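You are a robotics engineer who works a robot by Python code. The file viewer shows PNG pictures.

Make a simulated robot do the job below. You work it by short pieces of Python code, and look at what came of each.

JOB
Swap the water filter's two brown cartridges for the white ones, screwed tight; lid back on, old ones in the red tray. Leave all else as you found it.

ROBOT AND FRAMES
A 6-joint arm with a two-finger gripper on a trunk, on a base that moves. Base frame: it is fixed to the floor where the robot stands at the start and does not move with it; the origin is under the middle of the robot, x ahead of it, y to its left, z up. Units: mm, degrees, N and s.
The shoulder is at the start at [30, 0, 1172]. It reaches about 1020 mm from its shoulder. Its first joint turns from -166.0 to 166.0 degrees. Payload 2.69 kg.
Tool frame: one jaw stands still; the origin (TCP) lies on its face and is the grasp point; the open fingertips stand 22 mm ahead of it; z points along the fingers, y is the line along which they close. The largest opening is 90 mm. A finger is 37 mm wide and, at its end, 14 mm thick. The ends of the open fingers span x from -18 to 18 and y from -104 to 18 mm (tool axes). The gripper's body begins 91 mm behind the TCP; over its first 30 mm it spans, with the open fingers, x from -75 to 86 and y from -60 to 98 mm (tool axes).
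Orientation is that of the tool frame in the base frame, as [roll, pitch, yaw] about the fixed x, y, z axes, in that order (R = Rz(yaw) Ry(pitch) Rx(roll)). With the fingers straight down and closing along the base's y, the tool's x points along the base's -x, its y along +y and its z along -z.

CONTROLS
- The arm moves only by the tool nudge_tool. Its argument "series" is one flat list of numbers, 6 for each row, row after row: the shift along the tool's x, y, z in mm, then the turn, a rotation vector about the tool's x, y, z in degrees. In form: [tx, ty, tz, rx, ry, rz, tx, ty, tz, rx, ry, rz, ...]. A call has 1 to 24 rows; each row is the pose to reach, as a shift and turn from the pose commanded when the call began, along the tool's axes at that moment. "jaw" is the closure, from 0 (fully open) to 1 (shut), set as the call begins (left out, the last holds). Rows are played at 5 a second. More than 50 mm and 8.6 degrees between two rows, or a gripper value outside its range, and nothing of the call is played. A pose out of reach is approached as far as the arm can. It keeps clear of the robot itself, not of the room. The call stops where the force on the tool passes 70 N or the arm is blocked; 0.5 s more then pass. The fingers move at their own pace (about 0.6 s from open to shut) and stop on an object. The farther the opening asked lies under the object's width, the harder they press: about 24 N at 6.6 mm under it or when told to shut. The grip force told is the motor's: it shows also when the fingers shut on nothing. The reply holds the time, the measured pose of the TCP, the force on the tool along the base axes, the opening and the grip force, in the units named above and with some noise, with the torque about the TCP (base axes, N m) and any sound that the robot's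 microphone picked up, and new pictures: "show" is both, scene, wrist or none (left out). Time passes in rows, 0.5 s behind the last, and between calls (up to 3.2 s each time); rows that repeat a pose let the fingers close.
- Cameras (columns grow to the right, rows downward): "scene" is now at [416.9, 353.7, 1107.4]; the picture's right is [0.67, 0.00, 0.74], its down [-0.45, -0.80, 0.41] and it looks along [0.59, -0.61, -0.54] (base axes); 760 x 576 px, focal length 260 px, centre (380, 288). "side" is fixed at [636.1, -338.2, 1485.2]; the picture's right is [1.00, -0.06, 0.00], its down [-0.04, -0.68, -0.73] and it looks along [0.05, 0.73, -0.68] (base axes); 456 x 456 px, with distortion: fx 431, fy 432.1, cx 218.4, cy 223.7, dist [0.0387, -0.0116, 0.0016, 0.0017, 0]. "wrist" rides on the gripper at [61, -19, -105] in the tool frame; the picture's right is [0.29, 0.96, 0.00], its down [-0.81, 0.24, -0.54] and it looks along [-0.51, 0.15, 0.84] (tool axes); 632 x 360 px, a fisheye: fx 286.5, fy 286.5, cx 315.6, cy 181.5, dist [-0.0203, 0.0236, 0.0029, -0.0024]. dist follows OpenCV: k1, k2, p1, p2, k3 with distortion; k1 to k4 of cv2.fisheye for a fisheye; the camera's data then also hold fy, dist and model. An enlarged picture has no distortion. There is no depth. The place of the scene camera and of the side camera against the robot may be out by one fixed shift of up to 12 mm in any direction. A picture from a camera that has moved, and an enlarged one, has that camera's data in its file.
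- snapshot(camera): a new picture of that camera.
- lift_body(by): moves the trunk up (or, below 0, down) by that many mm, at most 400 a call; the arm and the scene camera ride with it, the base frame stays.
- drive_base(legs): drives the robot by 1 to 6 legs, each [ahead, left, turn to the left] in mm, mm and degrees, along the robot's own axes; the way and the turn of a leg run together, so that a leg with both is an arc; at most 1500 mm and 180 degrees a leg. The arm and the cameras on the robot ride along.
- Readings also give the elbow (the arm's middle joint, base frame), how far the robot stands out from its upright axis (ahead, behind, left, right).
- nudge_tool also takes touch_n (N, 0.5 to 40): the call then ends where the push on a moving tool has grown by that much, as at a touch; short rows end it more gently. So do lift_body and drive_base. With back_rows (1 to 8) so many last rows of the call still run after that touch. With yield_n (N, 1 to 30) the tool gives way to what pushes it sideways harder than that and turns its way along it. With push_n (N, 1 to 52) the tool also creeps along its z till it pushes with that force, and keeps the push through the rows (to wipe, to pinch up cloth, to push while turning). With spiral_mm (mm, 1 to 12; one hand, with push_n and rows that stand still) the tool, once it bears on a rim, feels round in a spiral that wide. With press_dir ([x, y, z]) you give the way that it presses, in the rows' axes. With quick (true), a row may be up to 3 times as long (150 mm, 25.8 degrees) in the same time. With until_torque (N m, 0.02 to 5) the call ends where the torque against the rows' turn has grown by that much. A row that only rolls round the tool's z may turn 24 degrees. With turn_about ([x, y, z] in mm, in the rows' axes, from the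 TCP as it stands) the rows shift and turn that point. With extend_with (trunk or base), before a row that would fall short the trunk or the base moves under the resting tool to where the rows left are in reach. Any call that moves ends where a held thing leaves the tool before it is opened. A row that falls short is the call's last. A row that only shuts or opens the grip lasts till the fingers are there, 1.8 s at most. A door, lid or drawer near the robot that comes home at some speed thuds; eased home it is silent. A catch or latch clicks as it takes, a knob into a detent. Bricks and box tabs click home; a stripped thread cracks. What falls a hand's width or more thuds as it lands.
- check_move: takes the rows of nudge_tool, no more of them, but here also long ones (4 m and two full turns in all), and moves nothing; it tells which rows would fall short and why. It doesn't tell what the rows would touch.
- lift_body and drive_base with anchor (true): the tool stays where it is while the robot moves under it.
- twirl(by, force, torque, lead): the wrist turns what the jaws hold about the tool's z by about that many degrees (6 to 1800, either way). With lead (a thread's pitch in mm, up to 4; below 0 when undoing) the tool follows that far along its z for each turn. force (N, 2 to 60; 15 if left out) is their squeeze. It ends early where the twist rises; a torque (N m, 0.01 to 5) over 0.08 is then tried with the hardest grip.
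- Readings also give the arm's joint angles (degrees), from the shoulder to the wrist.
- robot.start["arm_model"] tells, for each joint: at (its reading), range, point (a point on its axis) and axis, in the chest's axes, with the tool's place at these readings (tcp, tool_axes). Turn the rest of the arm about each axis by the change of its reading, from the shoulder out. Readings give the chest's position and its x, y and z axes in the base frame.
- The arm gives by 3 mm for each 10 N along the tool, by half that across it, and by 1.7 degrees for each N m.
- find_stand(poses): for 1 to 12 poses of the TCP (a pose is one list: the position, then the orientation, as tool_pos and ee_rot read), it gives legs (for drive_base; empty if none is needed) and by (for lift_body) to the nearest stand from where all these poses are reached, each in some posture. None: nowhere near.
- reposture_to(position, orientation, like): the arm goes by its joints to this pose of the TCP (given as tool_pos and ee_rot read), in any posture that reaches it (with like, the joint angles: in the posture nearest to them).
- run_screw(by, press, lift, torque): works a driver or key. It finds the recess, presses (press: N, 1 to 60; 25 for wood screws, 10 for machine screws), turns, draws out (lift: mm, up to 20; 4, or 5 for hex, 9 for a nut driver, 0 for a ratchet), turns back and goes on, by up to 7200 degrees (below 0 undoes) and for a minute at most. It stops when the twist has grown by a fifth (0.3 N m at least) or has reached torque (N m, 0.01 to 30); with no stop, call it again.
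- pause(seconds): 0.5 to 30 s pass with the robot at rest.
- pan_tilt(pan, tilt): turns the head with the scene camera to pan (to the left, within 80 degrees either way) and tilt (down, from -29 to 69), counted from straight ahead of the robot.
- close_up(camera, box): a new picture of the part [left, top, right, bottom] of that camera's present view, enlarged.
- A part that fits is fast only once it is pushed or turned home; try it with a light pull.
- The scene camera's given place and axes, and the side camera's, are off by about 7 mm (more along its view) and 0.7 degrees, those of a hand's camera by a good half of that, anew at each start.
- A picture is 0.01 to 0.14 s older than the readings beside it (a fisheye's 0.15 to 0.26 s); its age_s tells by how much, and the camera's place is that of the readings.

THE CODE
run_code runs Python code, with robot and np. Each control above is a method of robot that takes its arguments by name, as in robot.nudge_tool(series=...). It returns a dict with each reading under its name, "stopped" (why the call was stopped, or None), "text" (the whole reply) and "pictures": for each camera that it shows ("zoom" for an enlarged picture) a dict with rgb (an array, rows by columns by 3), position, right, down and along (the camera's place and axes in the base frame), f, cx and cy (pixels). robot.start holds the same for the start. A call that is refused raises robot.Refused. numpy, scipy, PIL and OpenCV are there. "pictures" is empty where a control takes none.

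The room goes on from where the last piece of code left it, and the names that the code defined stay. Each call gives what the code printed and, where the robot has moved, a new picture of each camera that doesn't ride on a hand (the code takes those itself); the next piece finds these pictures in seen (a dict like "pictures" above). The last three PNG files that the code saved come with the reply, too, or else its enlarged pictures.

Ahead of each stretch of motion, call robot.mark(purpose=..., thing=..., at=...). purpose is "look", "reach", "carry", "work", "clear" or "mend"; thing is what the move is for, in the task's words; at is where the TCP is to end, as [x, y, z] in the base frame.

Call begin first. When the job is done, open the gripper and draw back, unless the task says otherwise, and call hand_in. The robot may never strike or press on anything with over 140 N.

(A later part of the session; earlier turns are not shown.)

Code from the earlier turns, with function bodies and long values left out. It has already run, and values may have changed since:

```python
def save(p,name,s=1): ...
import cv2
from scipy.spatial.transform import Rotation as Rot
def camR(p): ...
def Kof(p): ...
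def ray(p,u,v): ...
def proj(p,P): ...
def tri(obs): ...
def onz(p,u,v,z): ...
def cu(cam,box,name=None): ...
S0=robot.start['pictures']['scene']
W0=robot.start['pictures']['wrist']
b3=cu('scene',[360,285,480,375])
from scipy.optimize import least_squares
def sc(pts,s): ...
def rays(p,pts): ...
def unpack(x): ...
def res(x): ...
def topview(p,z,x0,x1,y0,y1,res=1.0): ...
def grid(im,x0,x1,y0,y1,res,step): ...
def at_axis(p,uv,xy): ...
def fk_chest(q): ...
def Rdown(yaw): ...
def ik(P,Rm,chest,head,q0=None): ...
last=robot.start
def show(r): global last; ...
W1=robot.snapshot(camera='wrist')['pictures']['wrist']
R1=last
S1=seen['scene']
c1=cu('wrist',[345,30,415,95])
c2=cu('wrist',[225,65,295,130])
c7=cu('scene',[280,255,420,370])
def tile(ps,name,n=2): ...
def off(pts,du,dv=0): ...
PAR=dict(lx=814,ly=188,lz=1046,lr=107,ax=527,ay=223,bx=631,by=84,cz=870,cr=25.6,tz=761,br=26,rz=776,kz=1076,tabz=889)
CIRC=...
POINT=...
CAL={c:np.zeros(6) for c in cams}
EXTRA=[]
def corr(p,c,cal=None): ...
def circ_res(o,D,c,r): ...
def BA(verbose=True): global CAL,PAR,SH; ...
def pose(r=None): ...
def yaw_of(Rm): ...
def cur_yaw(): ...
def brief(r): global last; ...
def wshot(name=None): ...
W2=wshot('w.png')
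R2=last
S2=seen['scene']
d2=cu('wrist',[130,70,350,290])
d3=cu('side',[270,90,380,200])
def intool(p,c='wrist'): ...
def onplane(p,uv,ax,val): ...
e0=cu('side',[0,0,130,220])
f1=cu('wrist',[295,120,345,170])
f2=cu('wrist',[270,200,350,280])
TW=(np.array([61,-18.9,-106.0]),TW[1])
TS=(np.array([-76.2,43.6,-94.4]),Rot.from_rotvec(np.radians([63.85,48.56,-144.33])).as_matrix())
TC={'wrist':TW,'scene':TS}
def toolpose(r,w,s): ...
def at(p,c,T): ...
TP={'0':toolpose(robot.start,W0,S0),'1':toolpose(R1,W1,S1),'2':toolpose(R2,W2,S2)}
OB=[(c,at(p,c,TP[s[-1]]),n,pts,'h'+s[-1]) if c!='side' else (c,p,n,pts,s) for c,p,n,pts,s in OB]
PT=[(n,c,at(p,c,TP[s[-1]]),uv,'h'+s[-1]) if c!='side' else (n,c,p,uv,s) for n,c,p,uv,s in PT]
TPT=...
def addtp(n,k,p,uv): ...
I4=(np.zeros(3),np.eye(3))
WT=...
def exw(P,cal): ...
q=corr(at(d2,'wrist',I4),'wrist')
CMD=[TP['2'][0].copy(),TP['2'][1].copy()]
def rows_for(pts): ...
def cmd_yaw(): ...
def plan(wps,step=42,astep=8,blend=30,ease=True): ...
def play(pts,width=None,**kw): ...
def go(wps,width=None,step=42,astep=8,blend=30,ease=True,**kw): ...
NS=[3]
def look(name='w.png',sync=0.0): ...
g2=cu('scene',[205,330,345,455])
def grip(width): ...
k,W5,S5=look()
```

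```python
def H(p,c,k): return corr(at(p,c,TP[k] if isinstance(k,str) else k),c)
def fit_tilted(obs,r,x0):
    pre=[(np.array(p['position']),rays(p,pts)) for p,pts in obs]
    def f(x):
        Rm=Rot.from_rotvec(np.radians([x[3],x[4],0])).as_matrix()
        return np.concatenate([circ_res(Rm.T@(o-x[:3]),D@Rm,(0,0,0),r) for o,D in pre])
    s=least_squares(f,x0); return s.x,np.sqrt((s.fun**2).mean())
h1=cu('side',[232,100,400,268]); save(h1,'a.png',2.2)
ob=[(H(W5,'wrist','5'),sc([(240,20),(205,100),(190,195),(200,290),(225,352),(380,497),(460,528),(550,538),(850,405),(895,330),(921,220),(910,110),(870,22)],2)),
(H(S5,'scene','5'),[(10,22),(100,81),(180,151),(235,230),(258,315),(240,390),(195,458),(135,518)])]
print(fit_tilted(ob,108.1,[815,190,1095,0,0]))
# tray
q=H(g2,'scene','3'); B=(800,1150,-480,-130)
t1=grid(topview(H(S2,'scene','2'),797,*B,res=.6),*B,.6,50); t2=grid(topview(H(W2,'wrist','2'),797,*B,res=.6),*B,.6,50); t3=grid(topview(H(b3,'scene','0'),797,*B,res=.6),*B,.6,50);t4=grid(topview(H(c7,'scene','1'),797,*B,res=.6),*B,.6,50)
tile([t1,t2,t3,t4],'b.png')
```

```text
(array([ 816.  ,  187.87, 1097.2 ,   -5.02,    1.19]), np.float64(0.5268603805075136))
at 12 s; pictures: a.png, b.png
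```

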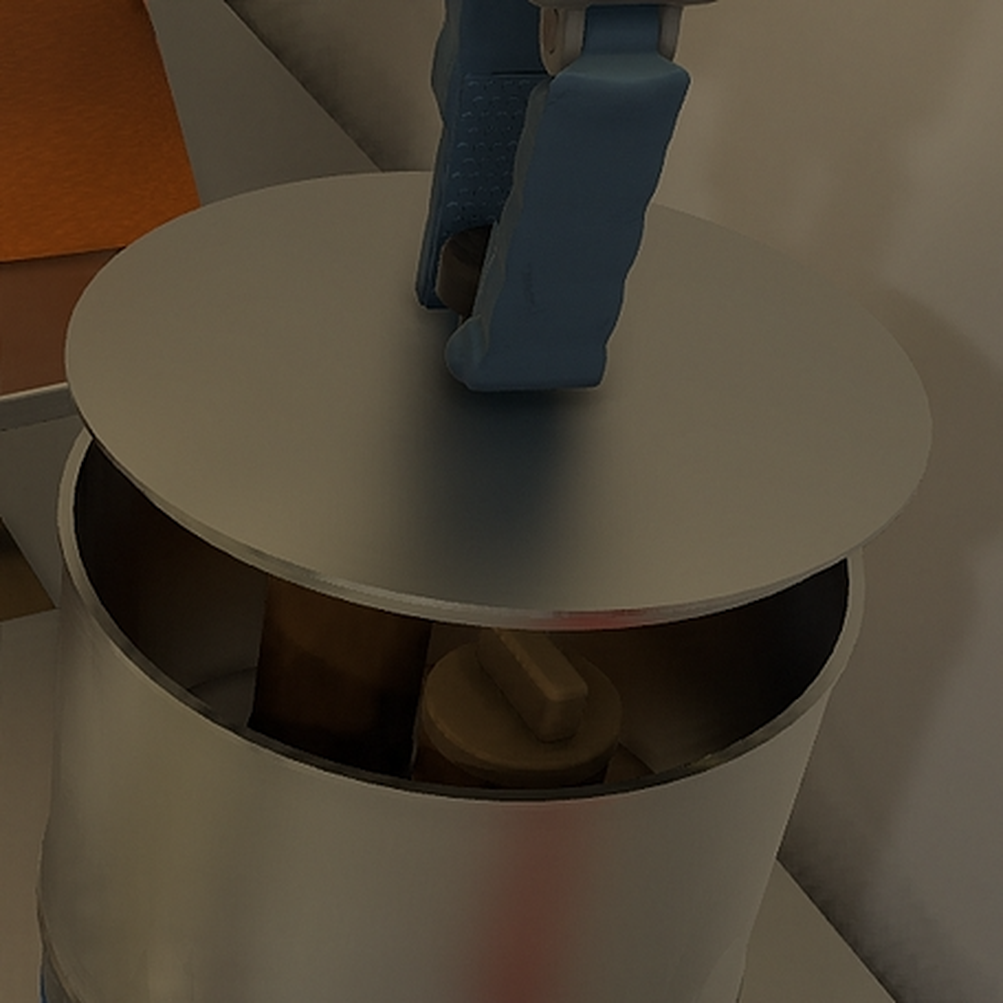

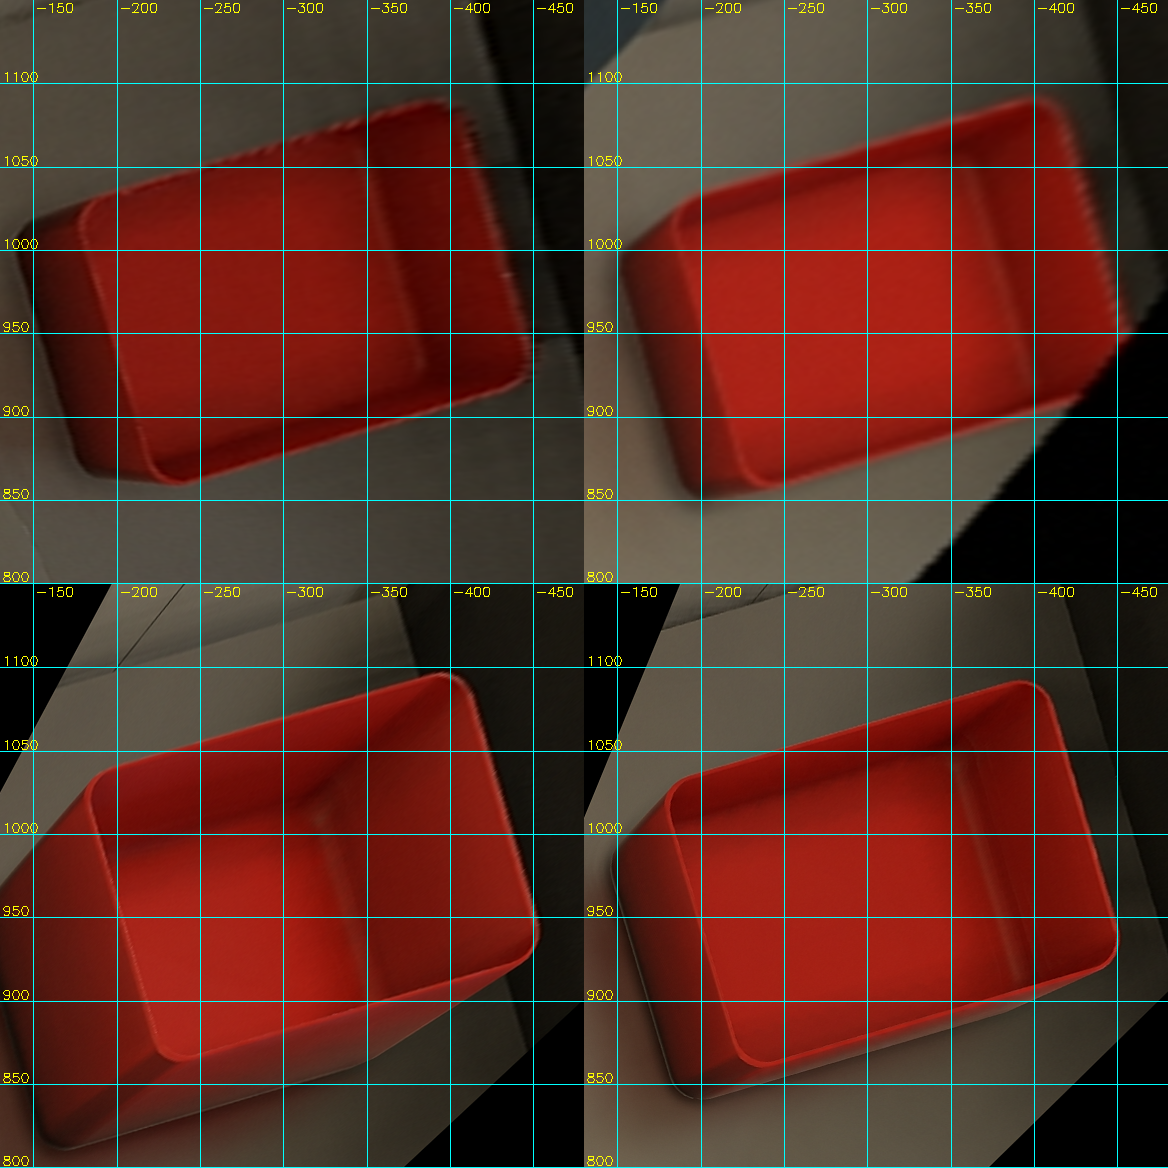

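```python
def Rof(yaw,rx=0,ry=0): return Rot.from_rotvec(np.radians([rx,ry,0])).as_matrix()@Rdown(yaw)
def tilt_of(Rm):
    u=-Rm[:,2]; a=np.cross([0,0,1],u); s=np.linalg.norm(a); return np.degrees(a/(s+1e-12)*np.arcsin(s))[:2]
def plan(wps,step=42,astep=8,blend=30,ease=True):
    W=np.array([np.r_[CMD[0],cmd_yaw(),tilt_of(CMD[1])]]+[np.r_[np.array(w,float),np.zeros(6-len(w))] for w in wps])
    dense=[W[0]]
    for i in range(1,len(W)-1):
        a,b,c=W[i-1:i+2]; la=np.linalg.norm((b-a)[:3]); lc=np.linalg.norm((c-b)[:3])
        s=b+(a-b)*min(.5,blend/la); e=b+(c-b)*min(.5,blend/lc)
        dense+=[(1-t)**2*s+2*t*(1-t)*b+t*t*e for t in np.linspace(0,1,15)]
    dense=np.array(dense+[W[-1]]); d=np.diff(dense,axis=0)
    L=np.r_[0,np.cumsum(np.maximum(np.linalg.norm(d[:,:3],axis=1)/step,np.linalg.norm(d[:,3:],axis=1)/astep)+1e-9)]
    n=1
    while True:
        w=np.ones(n)
        if ease: w=np.minimum(1,np.minimum(.35*(np.arange(n)+1),.3*(n-np.arange(n))))
        if w.sum()>=L[-1]: break
        n+=1
    s=np.cumsum(w)/w.sum()*L[-1]
    X=np.array([np.interp(s,L,dense[:,k]) for k in range(6)]).T
    return [(x[:3],Rof(*x[3:])) for x in X]
robot.mark(purpose='carry',thing='lid',at=[725,-108,795])
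go([(735,-85,1125,0,4,-1),(725,-108,1000,0,5,-1.2),(725,-108,822,0,5,-1.2)],blend=70)
k,W6,S6=look()
```

```text
{'stopped': None, 'time': 16.4, 'tool_pos': [724.2, -107.8, 822.2], 'ee_rot': [174.9, 0.9, -179.9], 'contact_force': [0.5, -0.1, -2.2], 'wrist_torque': [0.05, 0.02, 0.02], 'grip_width': 28.9, 'finger_force': 24.1, 'joint angles': [-4.9, 61.8, 0.0, 111.4, 43.5, 7.3, -38.3], "joints allow a turn about the tool's z of": [210.0, -140.0]} yaw 0.1
shot 6 pose [ 723.57 -108.18  822.  ] minus cmd [-1.43 -0.18 -0.  ] [0.12 0.35 0.21]
at 16 s; pictures: scene, side, w.png
```

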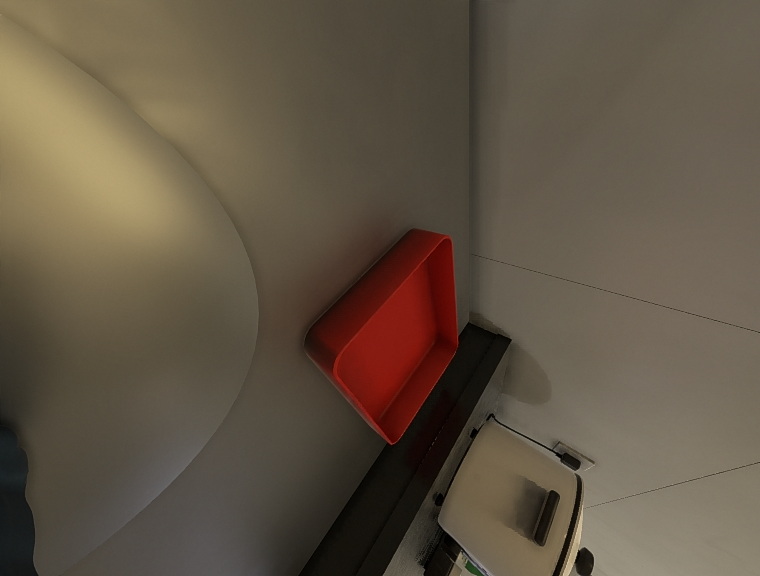

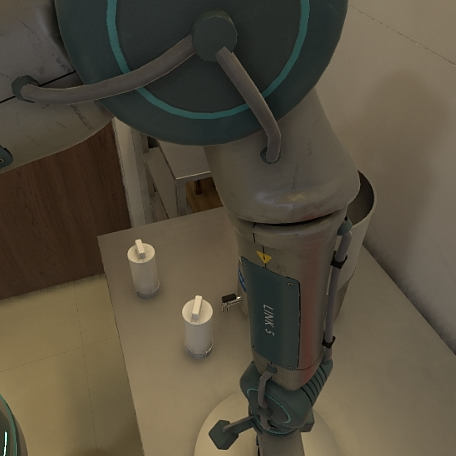

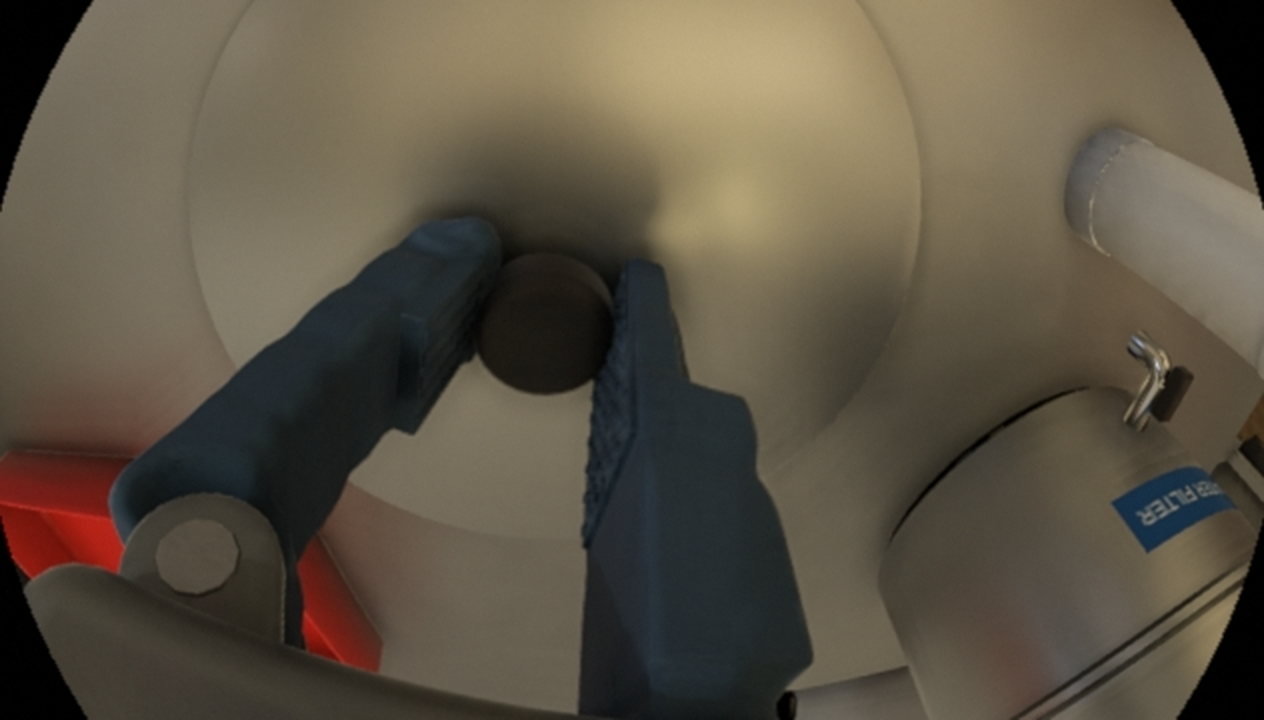

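```python
i1=cu('wrist',[520,50,610,150])
r=go([(725,-108,785,0,5,-1.2)],step=4,ease=False,touch_n=3)
k,W7,S7=look()
```

```text
{'stopped': "stopped in row 8: the force on the tool changed by as much as was asked; the commanded pose now lies on the row's line, as far along as the tool got", 'time': 18.5, 'tool_pos': [722.3, -108.3, 797.7], 'ee_rot': [174.8, 0.8, -180.0], 'contact_force': [0.3, -0.2, -2.4], 'wrist_torque': [0.06, -0.01, 0.02], 'grip_width': 28.9, 'finger_force': 23.4, 'joint angles': [-4.9, 65.0, 0.0, 109.4, 51.2, 6.5, -46.0], "joints allow a turn about the tool's z of": [220.0, -130.0], 'stopped in row 8': "the force on the tool changed by as much as was asked; the commanded pose now lies on the row's line, as far along as the tool got"} yaw 0.0
shot 7 pose [ 722.74 -108.42  798.  ] minus cmd [ 0.44 -0.12  0.3 ] [-0.03  0.    0.09]
at 19 s; pictures: scene, side, w.png
```

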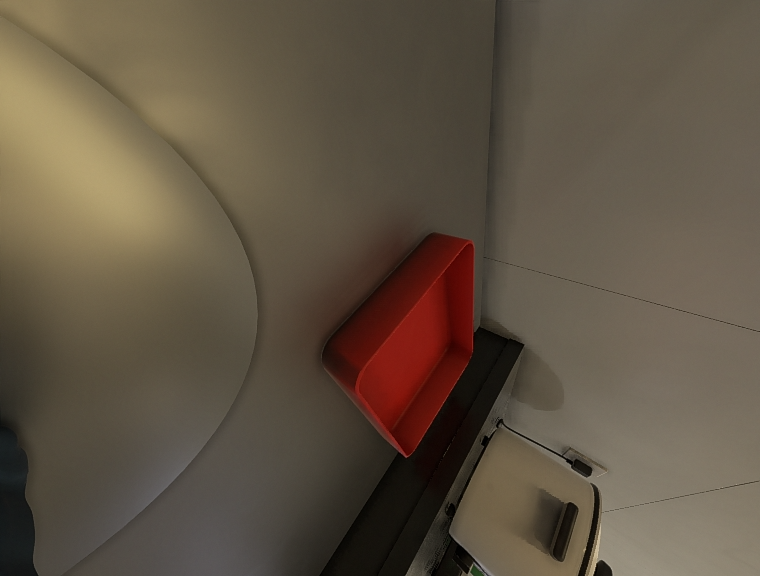

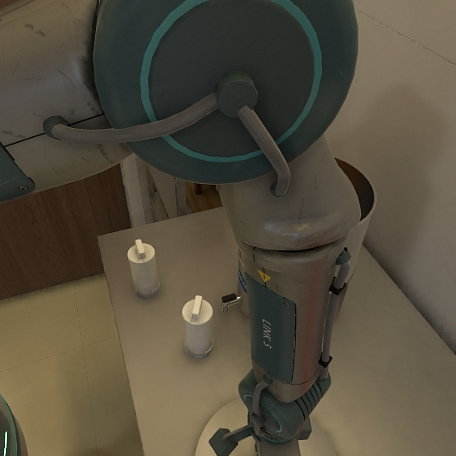

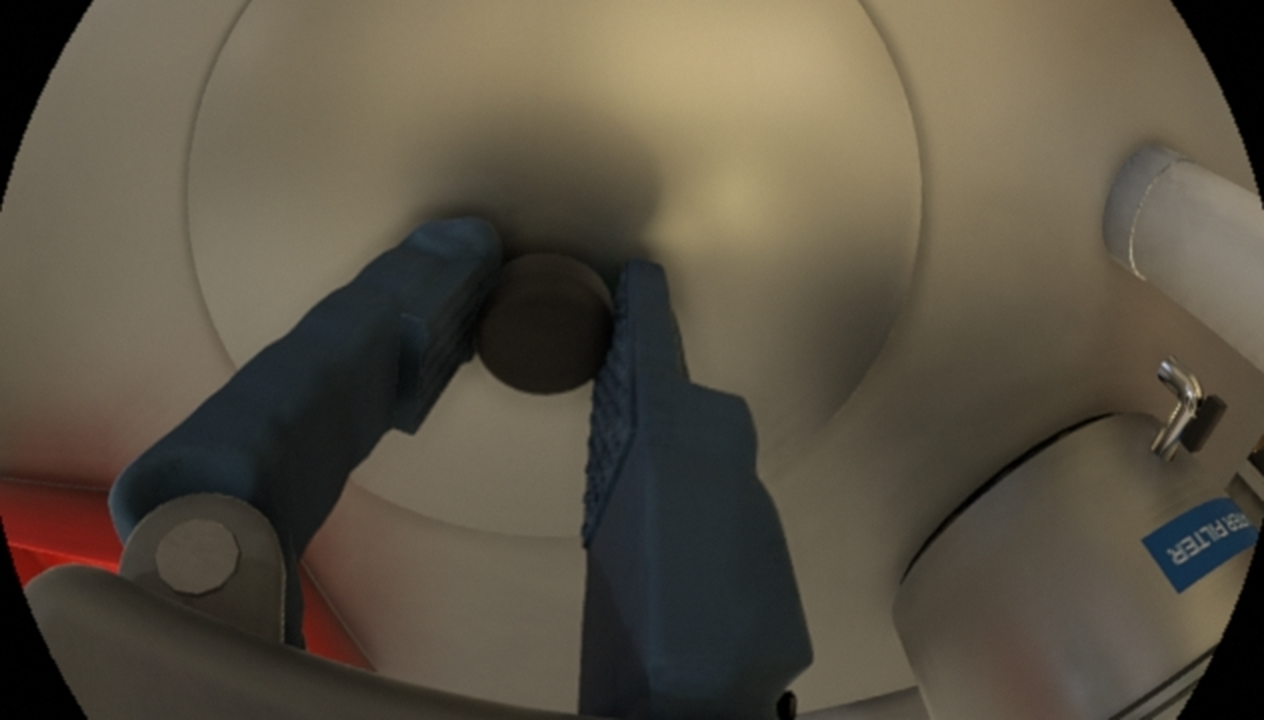

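```python
q=corr(h1,'side')
def fit_circ(obs,x0,r=None,z=None):
    pre=[(np.array(p['position']),rays(p,pts)) for p,pts in obs]
    def full(x):
        y=np.array(x0,float); y[free]=x; return y
    x0=list(x0)
    free=[0,1]
    if z is None: free.append(2)
    else: x0[2]=z
    if r is None: free.append(3)
    else: x0[3]=r
    f=lambda x:np.concatenate([circ_res(o,D,full(x)[:3],full(x)[3]) for o,D in pre])
    s=least_squares(f,np.array(x0,float)[free]); return full(s.x),round(float(np.sqrt((s.fun**2).mean())),2)
c,e_=fit_circ([(q,sc([(470,644),(437,668),(424,703),(440,740),(480,766),(530,773),(585,762),(615,735),(620,700),(600,668)],2.2))],[825,150,1000,26],r=25.9); print(c,e_)
a,b=[onz(q,*uv,c[2]+19) for uv in sc([(513,632),(566,691)],2.2)]; print(a,b,np.degrees(np.arctan2(*(a-b)[1::-1])))
for n,p,uvs in (('A',c1,[(245,366),(490,366)]),('B',c2,[(795-632,391),(1021-632,503)])):
    q=H(p,'wrist','1'); a,b=[onz(q,*uv,886) for uv in uvs]; print(n,a,b,np.linalg.norm(a-b),np.degrees(np.arctan2(*(b-a)[1::-1])))
q=H(c1,'wrist','1'); print(np.linalg.norm(onz(q,366,324,886)-onz(q,366,408,886)))
```

```text
[ 824.73  141.06 1021.7    25.9 ] 0.77
[ 821.   148.5 1040.7] [ 829.22  125.3  1040.7 ] 109.5111963757597
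A [530.68 207.44 886.  ] [519.8  242.64 886.  ] 36.84202363022362 107.1792471384159
B [626.2   66.14 886.  ] [633.19 101.52 886.  ] 36.06434019653273 78.81738555922195
11.806593301605508
at 19 s; pictures: none, as the robot has not moved
```

```python
robot.mark(purpose='clear',thing='lid',at=[723,-104,850])
P=CMD[0].copy()
play([(P+[0,0,-1],CMD[1])],width=48)
k,W8,S8=look('a.png'); j1=cu('wrist',[220,110,320,205])
robot.mark(purpose='reach',thing='brown cartridge',at=[837,148,1100])
go([(723,-104,815,0,4,-1),(725,-100,900,-5,0,0),(745,-55,1115,-35),(837,148,1100,-71)],blend=70)
k,W9,S9=look()
```

```text
{'stopped': None, 'time': 19.3, 'tool_pos': [723.9, -107.7, 798.9], 'ee_rot': [175.0, 0.7, -179.9], 'contact_force': [0.5, 0.4, 0.8], 'wrist_torque': [0.02, 0.05, 0.0], 'grip_width': 47.9, 'finger_force': 0.1, 'joint angles': [-4.9, 65.1, 0.0, 109.2, 49.2, 6.6, -43.9], "joints allow a turn about the tool's z of": [220.0, -130.0]} yaw 0.1
shot 8 pose [ 723.39 -108.    798.02] minus cmd [1.09 0.3  1.32] [-0.15  0.16  0.17]
{'stopped': None, 'time': 22.8, 'tool_pos': [837.2, 148.7, 1097.7], 'ee_rot': [-180.0, 0.3, 109.2], 'contact_force': [0.2, -0.6, 0.9], 'wrist_torque': [0.02, 0.0, -0.01], 'grip_width': 47.9, 'finger_force': 0.0, 'joint angles': [-28.9, 47.2, 0.0, 77.0, -0.5, 55.6, 100.1], "joints allow a turn about the tool's z of": [70.0, -270.0]} yaw -70.8
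shot 9 pose [ 837.11  148.74 1098.27] minus cmd [ 0.11  0.74 -1.73] [-0.31 -0.11  0.25]
at 23 s; pictures: scene, side, a.png, w.png
```

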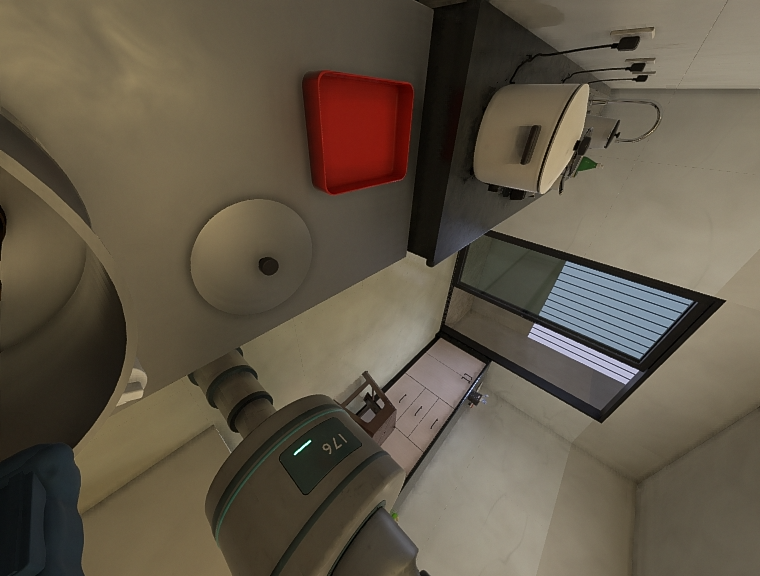

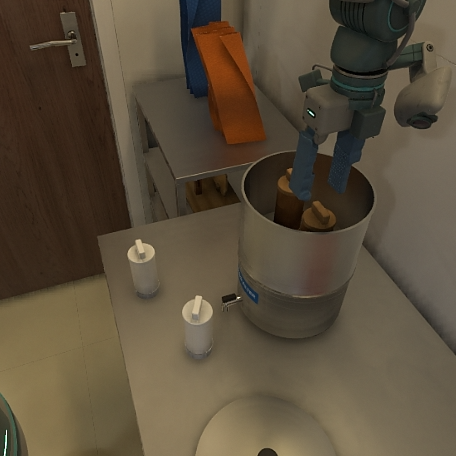

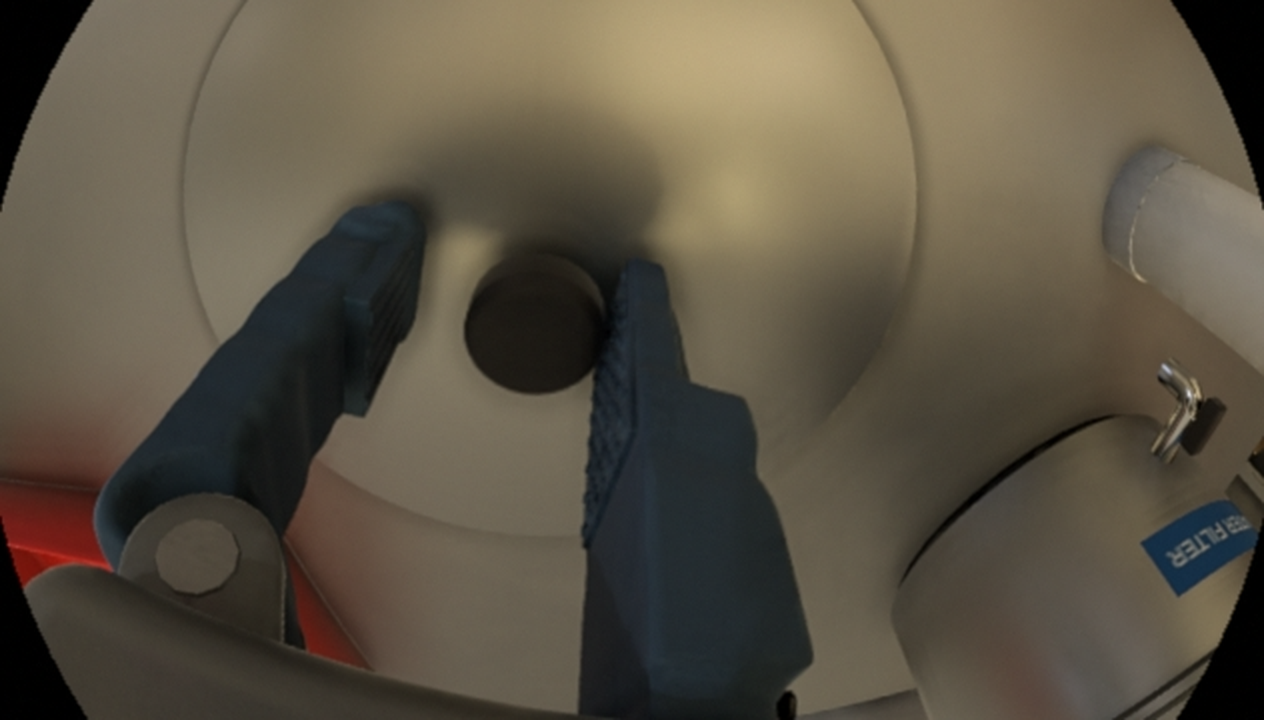

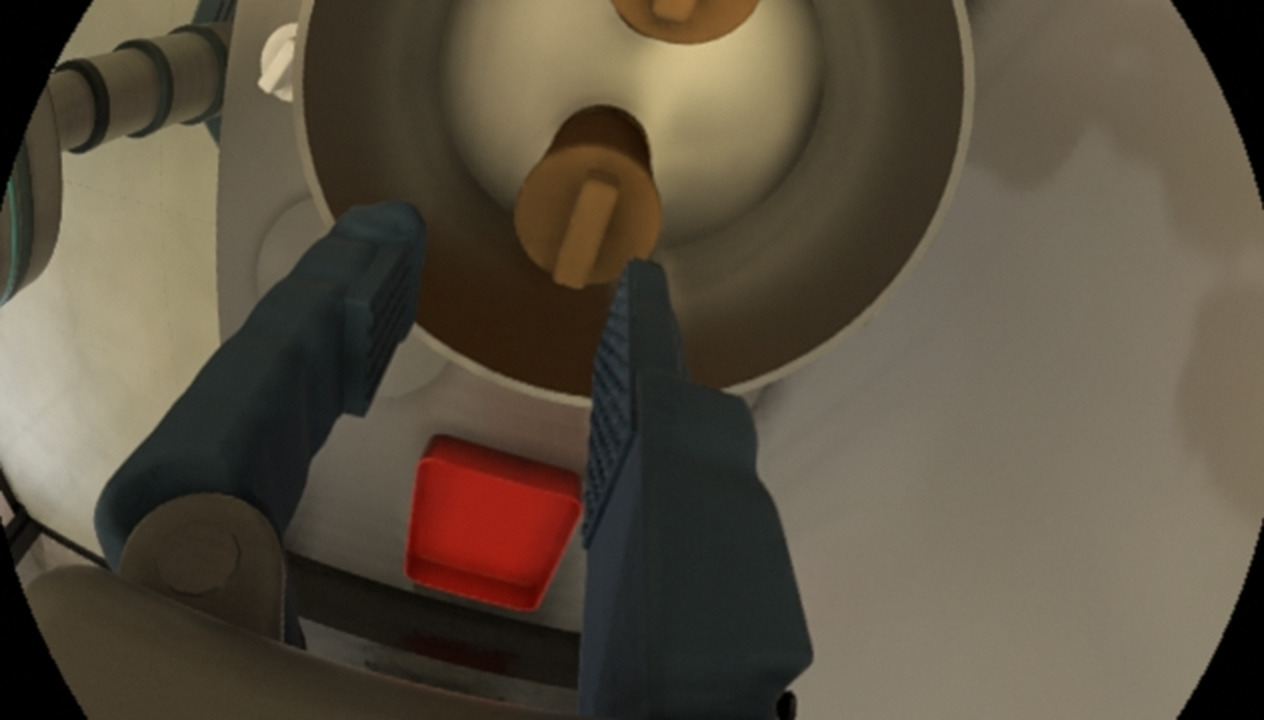

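```python
m1=cu('wrist',[245,45,345,150]); m2=cu('side',[265,160,345,240]); m3=cu('wrist',[270,0,420,30]); m4=cu('side',[228,120,388,280]); m5=cu('wrist',[110,0,170,60])
def br(p,g=1.5): return np.clip(p['rgb']*float(g),0,255).astype(np.uint8)
tile([br(m1),br(m3)],'a.png'); save(br(m2),'b.png',2); save(br(m4),'c.png',2)
```

```text
at 23 s; pictures: a.png, b.png, c.png
```

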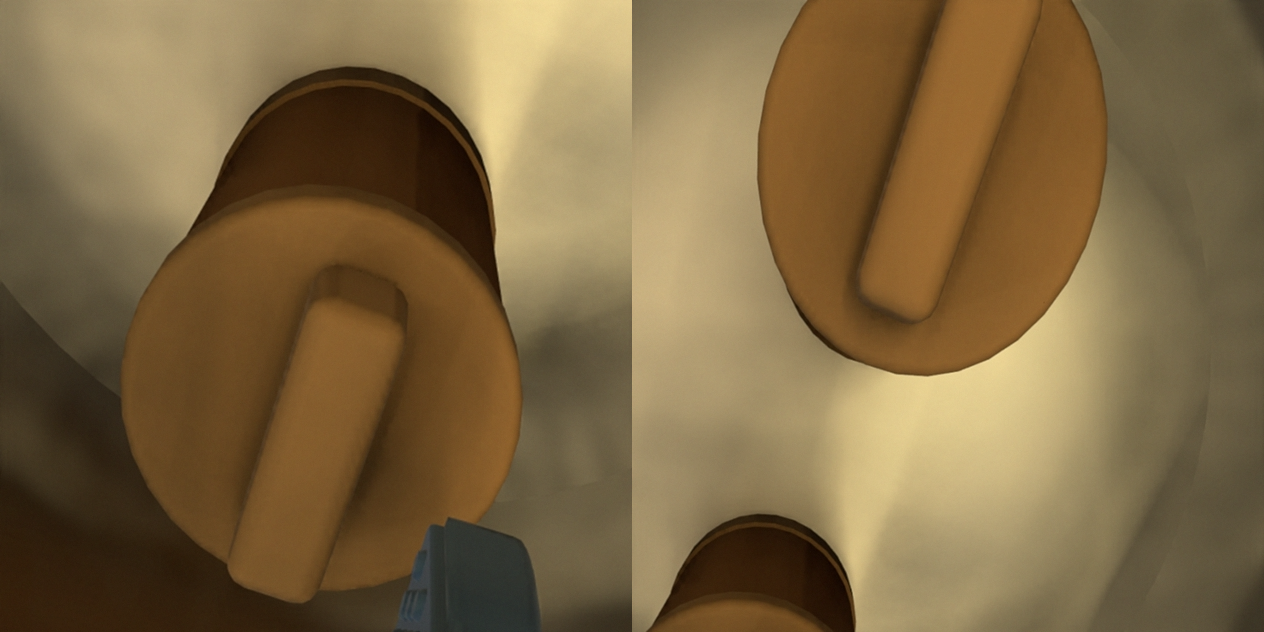

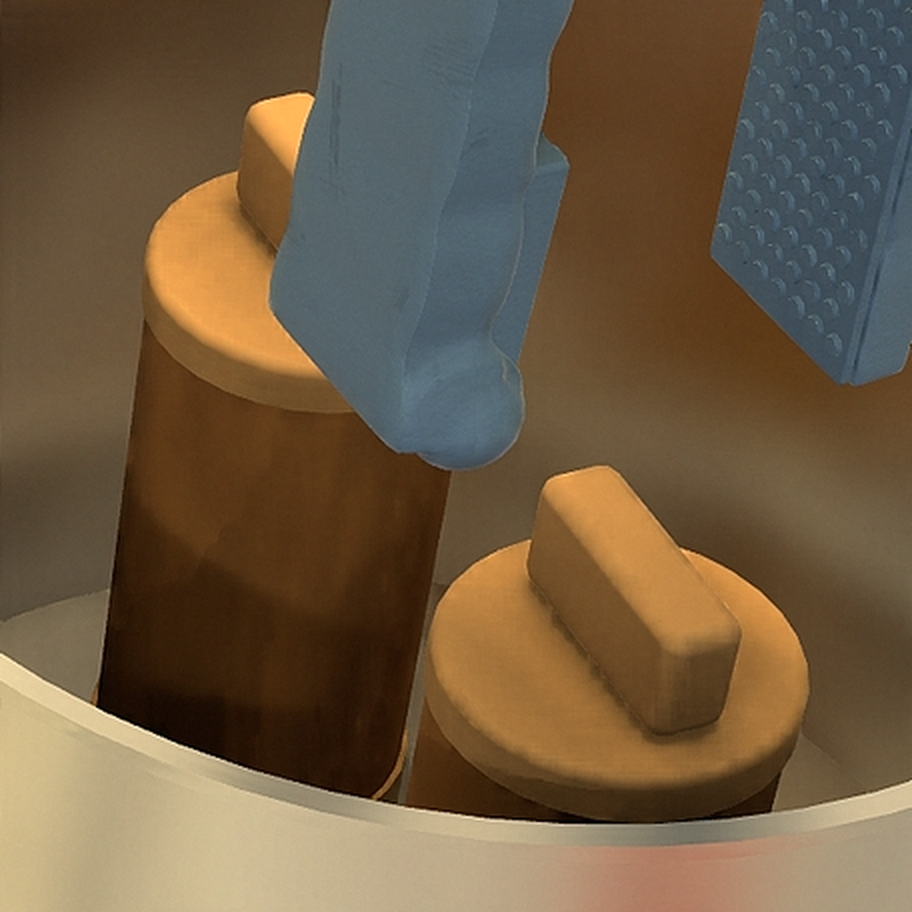

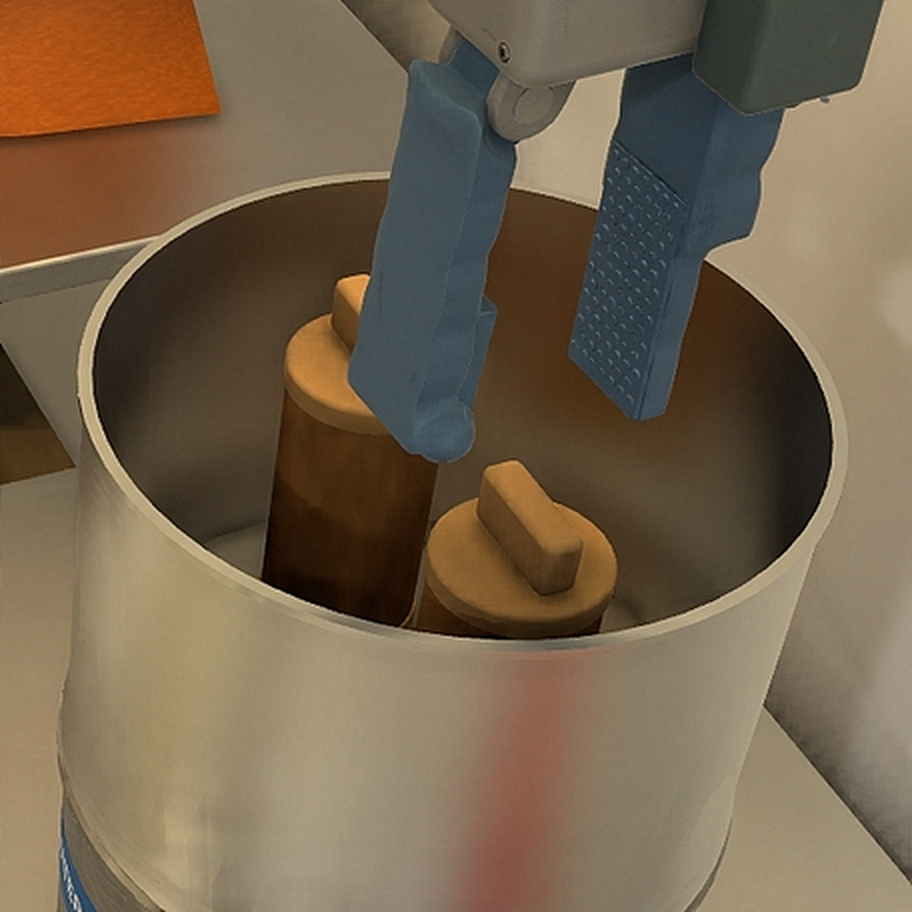

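```python
def addc(c,p,n,pts,k): OB.append((c,at(p,c,TP[k]),n,pts,'h'+k) if c!='side' else (c,p,n,pts,'side0'))
def addp(c,p,n,uv,k): PT.append((n,c,at(p,c,TP[k]),uv,'h'+k) if c!='side' else (n,c,p,uv,'side0'))
PAR.update(x1=828,y1=148,x2=803,y2=232,z1=1010,ri=101,zi=1040,zr1=915)
CIRC['cap1']=lambda P:((P['x1'],P['y1'],P['z1']),P['cr']); CIRC['cap2']=lambda P:((P['x2'],P['y2'],P['z1']),P['cr'])
CIRC['ring1']=lambda P:((P['x1'],P['y1'],P['z1']-P['cz']+P['rz']),P['br']); del PAR['zr1']
PAR.update(px=815,pyy=190); CIRC['rim']=lambda P:((P['px'],P['pyy'],P['zi']),P['ri'])
POINT['tab1']=lambda P:(P['x1'],P['y1'],P['z1']-P['cz']+P['tabz'])
addc('wrist',m1,'cap1',[(320,196),(240,208),(170,253),(135,315),(121,400),(138,477),(175,537),(215,567),(350,589),(405,578),(490,502),(516,440),(520,370),(500,305),(450,245),(390,209)],'9')
addc('wrist',m1,'ring1',[(230,153),(262,110),(305,86),(350,79),(400,88),(445,116),(480,170)],'9')
addp('wrist',m1,'tab1',(316,449),'9')
addc('wrist',m3,'cap2',off([(800,12),(773,75),(758,160),(767,240),(800,310),(858,361),(925,376),(990,358),(1045,310),(1088,230),(1107,140),(1100,65),(1080,15)],632),'9')
addc('side',m2,'cap1',sc([(500,549),(450,585),(426,650),(445,718),(500,765),(570,790),(640,795),(720,780),(785,735),(807,670),(785,612),(740,573),(695,552)],2),'')
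addp('side',m2,'tab1',sc([(637,558)],2)[0],'')
addc('side',m2,'cap2',sc([(228,174),(180,197),(150,238),(146,280),(170,327),(230,367),(300,382)],2),'')
addc('side',m4,'rim',sc([(370,180),(270,191),(180,233),(115,305),(93,380),(110,455),(160,525),(240,585),(350,627),(480,641),(600,634),(700,602),(780,551),(833,450),(810,360),(740,279),(580,206)],2),'')
addc('wrist',W9,'rim',sc([(311,15),(303,90),(312,165),(330,212),(425,333),(500,374),(570,394),(730,388),(820,346),(900,270),(945,190),(964,90),(956,15)],2),'9')
addc('wrist',m5,'capB',[],'9') if False else None
for n,uv in [('tipN',(711,254)),('tipF',(841,382))]: addtp(n,'9',m2,sc([uv],2)[0])
for n,uv in [('topN',(615,141)),('topF',(684,204))]: addtp(n,'9',m4,sc([uv],2)[0])
BA()
def overlay(p,circles,g=1.5,s=1):
    im=cv2.resize(br(p,g),None,fx=s,fy=s,interpolation=cv2.INTER_CUBIC); th=np.linspace(0,2*np.pi,90)
    for c,r in circles:
        for u,v in proj(p,np.c_[c[0]+r*np.cos(th),c[1]+r*np.sin(th),c[2]+0*th]):
            if abs(u)<5000 and abs(v)<5000: cv2.circle(im,(int(round((u+.5)*s-.5)),int(round((v+.5)*s-.5))),1,(0,255,0),-1)
    return im
save(overlay(corr(m4,'side'),[CIRC[n](PAR) for n in('rim','cap1','cap2')],s=2),'a.png')
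tile([overlay(H(m5,'wrist','9'),[CIRC['capB'](PAR)]),overlay(H(i1,'wrist','6'),[CIRC['botB'](PAR)])],'b.png')
```

```text
h0 lid 0.45
side0 capA 0.43
h2 lid 0.63
h2 lid 0.9
h9 cap1 0.49
side0 cap1 0.9
side0 cap2 0.52
side0 rim 1.26
side0 knob 0.81
h0 tabB 0.79
h1 knob 0.99
h9 tab1 1.27
{'scene': array([-4.84,  1.31, -4.71,  0.3 ,  0.14, -0.46]), 'side': array([ 1.81,  8.36,  0.03, -0.4 , -0.12, -0.28]), 'wrist': array([ 4.71, -1.49, -4.42, -0.28,  0.64, -0.08])}
wrist sd [0.47 0.61 1.25 0.07 0.09 0.1 ]
lx 815.4±0.7, ly 191.2±0.6, lz 1044.4±1.3, lr 107.9±0.2, ax 525.3±0.6, ay 225.8±0.6, bx 630.0±0.6, by 85.5±0.5, cz 867.6±1.4, cr 25.9±0.1, tz 757.0±1.5, br 26.0±0.1, rz 772.4±1.5, kz 1075.7±1.3, tabz 886.4±1.4, kr 15.5±0.2, pw 14.5±0.2, pz0 -44.1±1.0, pz1 21.7±1.0, py 0.7±0.4, sw 14.9±0.3, sy -60.4±1.1, sz -99.7±1.2, x1 827.5±0.6, y1 146.3±0.7, x2 802.1±0.6, y2 234.5±0.7, z1 1016.1±1.2, ri 102.9±0.3, zi 1042.3±1.2, px 814.5±0.6, pyy 190.6±0.7
{'h0': array([ 0.08,  0.16,  0.24, -0.06, -0.06, -0.17]), 'h1': array([ 0.03, -0.01,  0.1 ,  0.05, -0.  ,  0.19]), 'h2': array([-0.48,  0.45, -0.22,  0.06,  0.07,  0.01]), 'h9': array([ 0.09, -0.49,  0.13, -0.03,  0.01,  0.01]), 'side0': array([ 0.24, -0.12, -0.27, -0.09, -0.05, -0.05]), 'sideT0': array([-0.23,  0.03,  0.19,  0.05,  0.05,  0.05]), 'sideT2': array([ 0.04, -0.01, -0.01, -0.  , -0.  , -0.01]), 'sideT9': array([-0.04,  0.08,  0.05,  0.02,  0.  ,  0.01])}
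at 23 s; pictures: a.png, b.png
```

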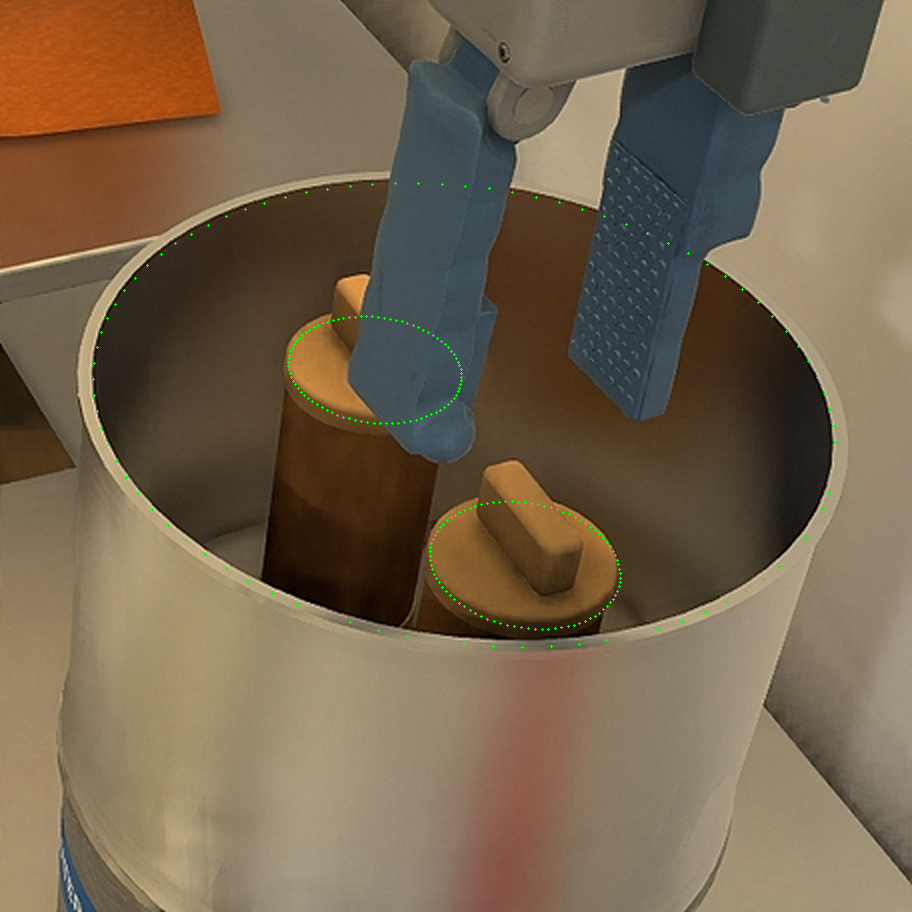

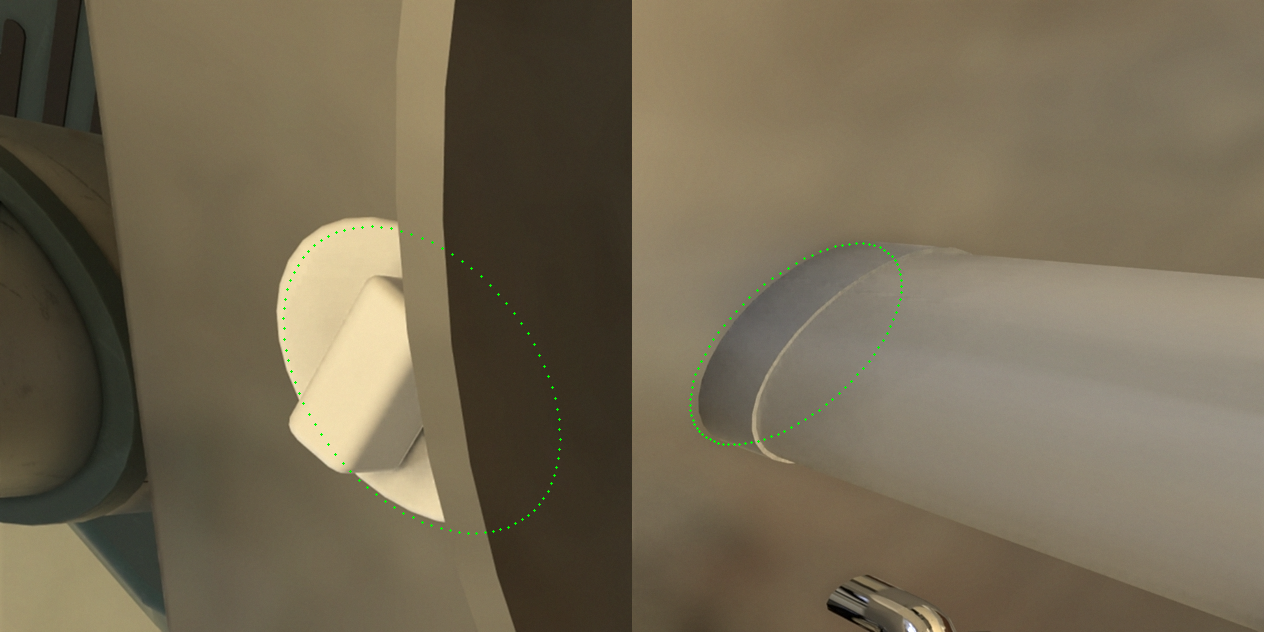

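```python
def tabdir(p,k,uvs,z):
    q=H(p,'wrist',k); a,b=[onz(q,*uv,z) for uv in uvs]; return np.degrees(np.arctan2(*(b-a)[1::-1]))%180,(a+b)/2
print(tabdir(m1,'9',[(228,563),(311,310)],1034),tabdir(m1,'9',[(318,590),(404,334)],1034),tabdir(m3,'9',[(861-632,276),(945-632,5)],1034),tabdir(m3,'9',[(937-632,305),(1040-632,8)],1034))
def ydir(yaw): return np.array([-np.sin(np.radians(yaw)),np.cos(np.radians(yaw))])
def tcp(c,yaw,z,d=5.8): return (*(np.array(c)+d*ydir(yaw)),z,yaw)
C1=np.array([PAR['x1'],PAR['y1']]); C2=np.array([PAR['x2'],PAR['y2']])
y1=(tabdir(m1,'9',[(228,563),(311,310)],1034)[0]+tabdir(m1,'9',[(318,590),(404,334)],1034)[0])/2-180; print(y1)
CMD[0]=CMD[0]+np.array([0.1,.6,-1.3])
robot.mark(purpose='reach',thing='brown cartridge',at=list(tcp(C1,y1,1042)[:3]))
go([tcp(C1,y1,1062,10),tcp(C1,y1,1046,9),tcp(C1,y1,1042,6.3)],width=30,step=14,blend=5)
k,W10,S10=look(); n1=cu('wrist',[235,90,350,205]); n2=cu('side',[280,175,356,251]); tile([br(n1),br(n2)],'a.png')
```

```text
(np.float64(105.59666954656782), array([ 822.12,  145.18, 1034.  ])) (np.float64(107.03817674380758), array([ 832.68,  148.96, 1034.  ])) (np.float64(106.62022282469995), array([ 797.14,  231.87, 1034.  ])) (np.float64(106.70661052878567), array([ 807.46,  237.23, 1034.  ]))
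-73.6825768548123
{'stopped': None, 'time': 25.2, 'tool_pos': [833.3, 147.9, 1042.2], 'ee_rot': [179.9, 0.0, 106.5], 'contact_force': [-0.1, 0.1, 0.4], 'wrist_torque': [0.0, 0.0, 0.01], 'grip_width': 29.5, 'finger_force': 0.1, 'joint angles': [-28.8, 51.1, 0.0, 78.9, 0.0, 49.7, 102.5], "joints allow a turn about the tool's z of": [70.0, -270.0]} yaw -73.5
shot 10 pose [ 833.64  147.72 1042.93] minus cmd [ 0.11 -0.32  0.93] [ 0.06 -0.03  0.21]
at 25 s; pictures: scene, side, w.png, a.png
```

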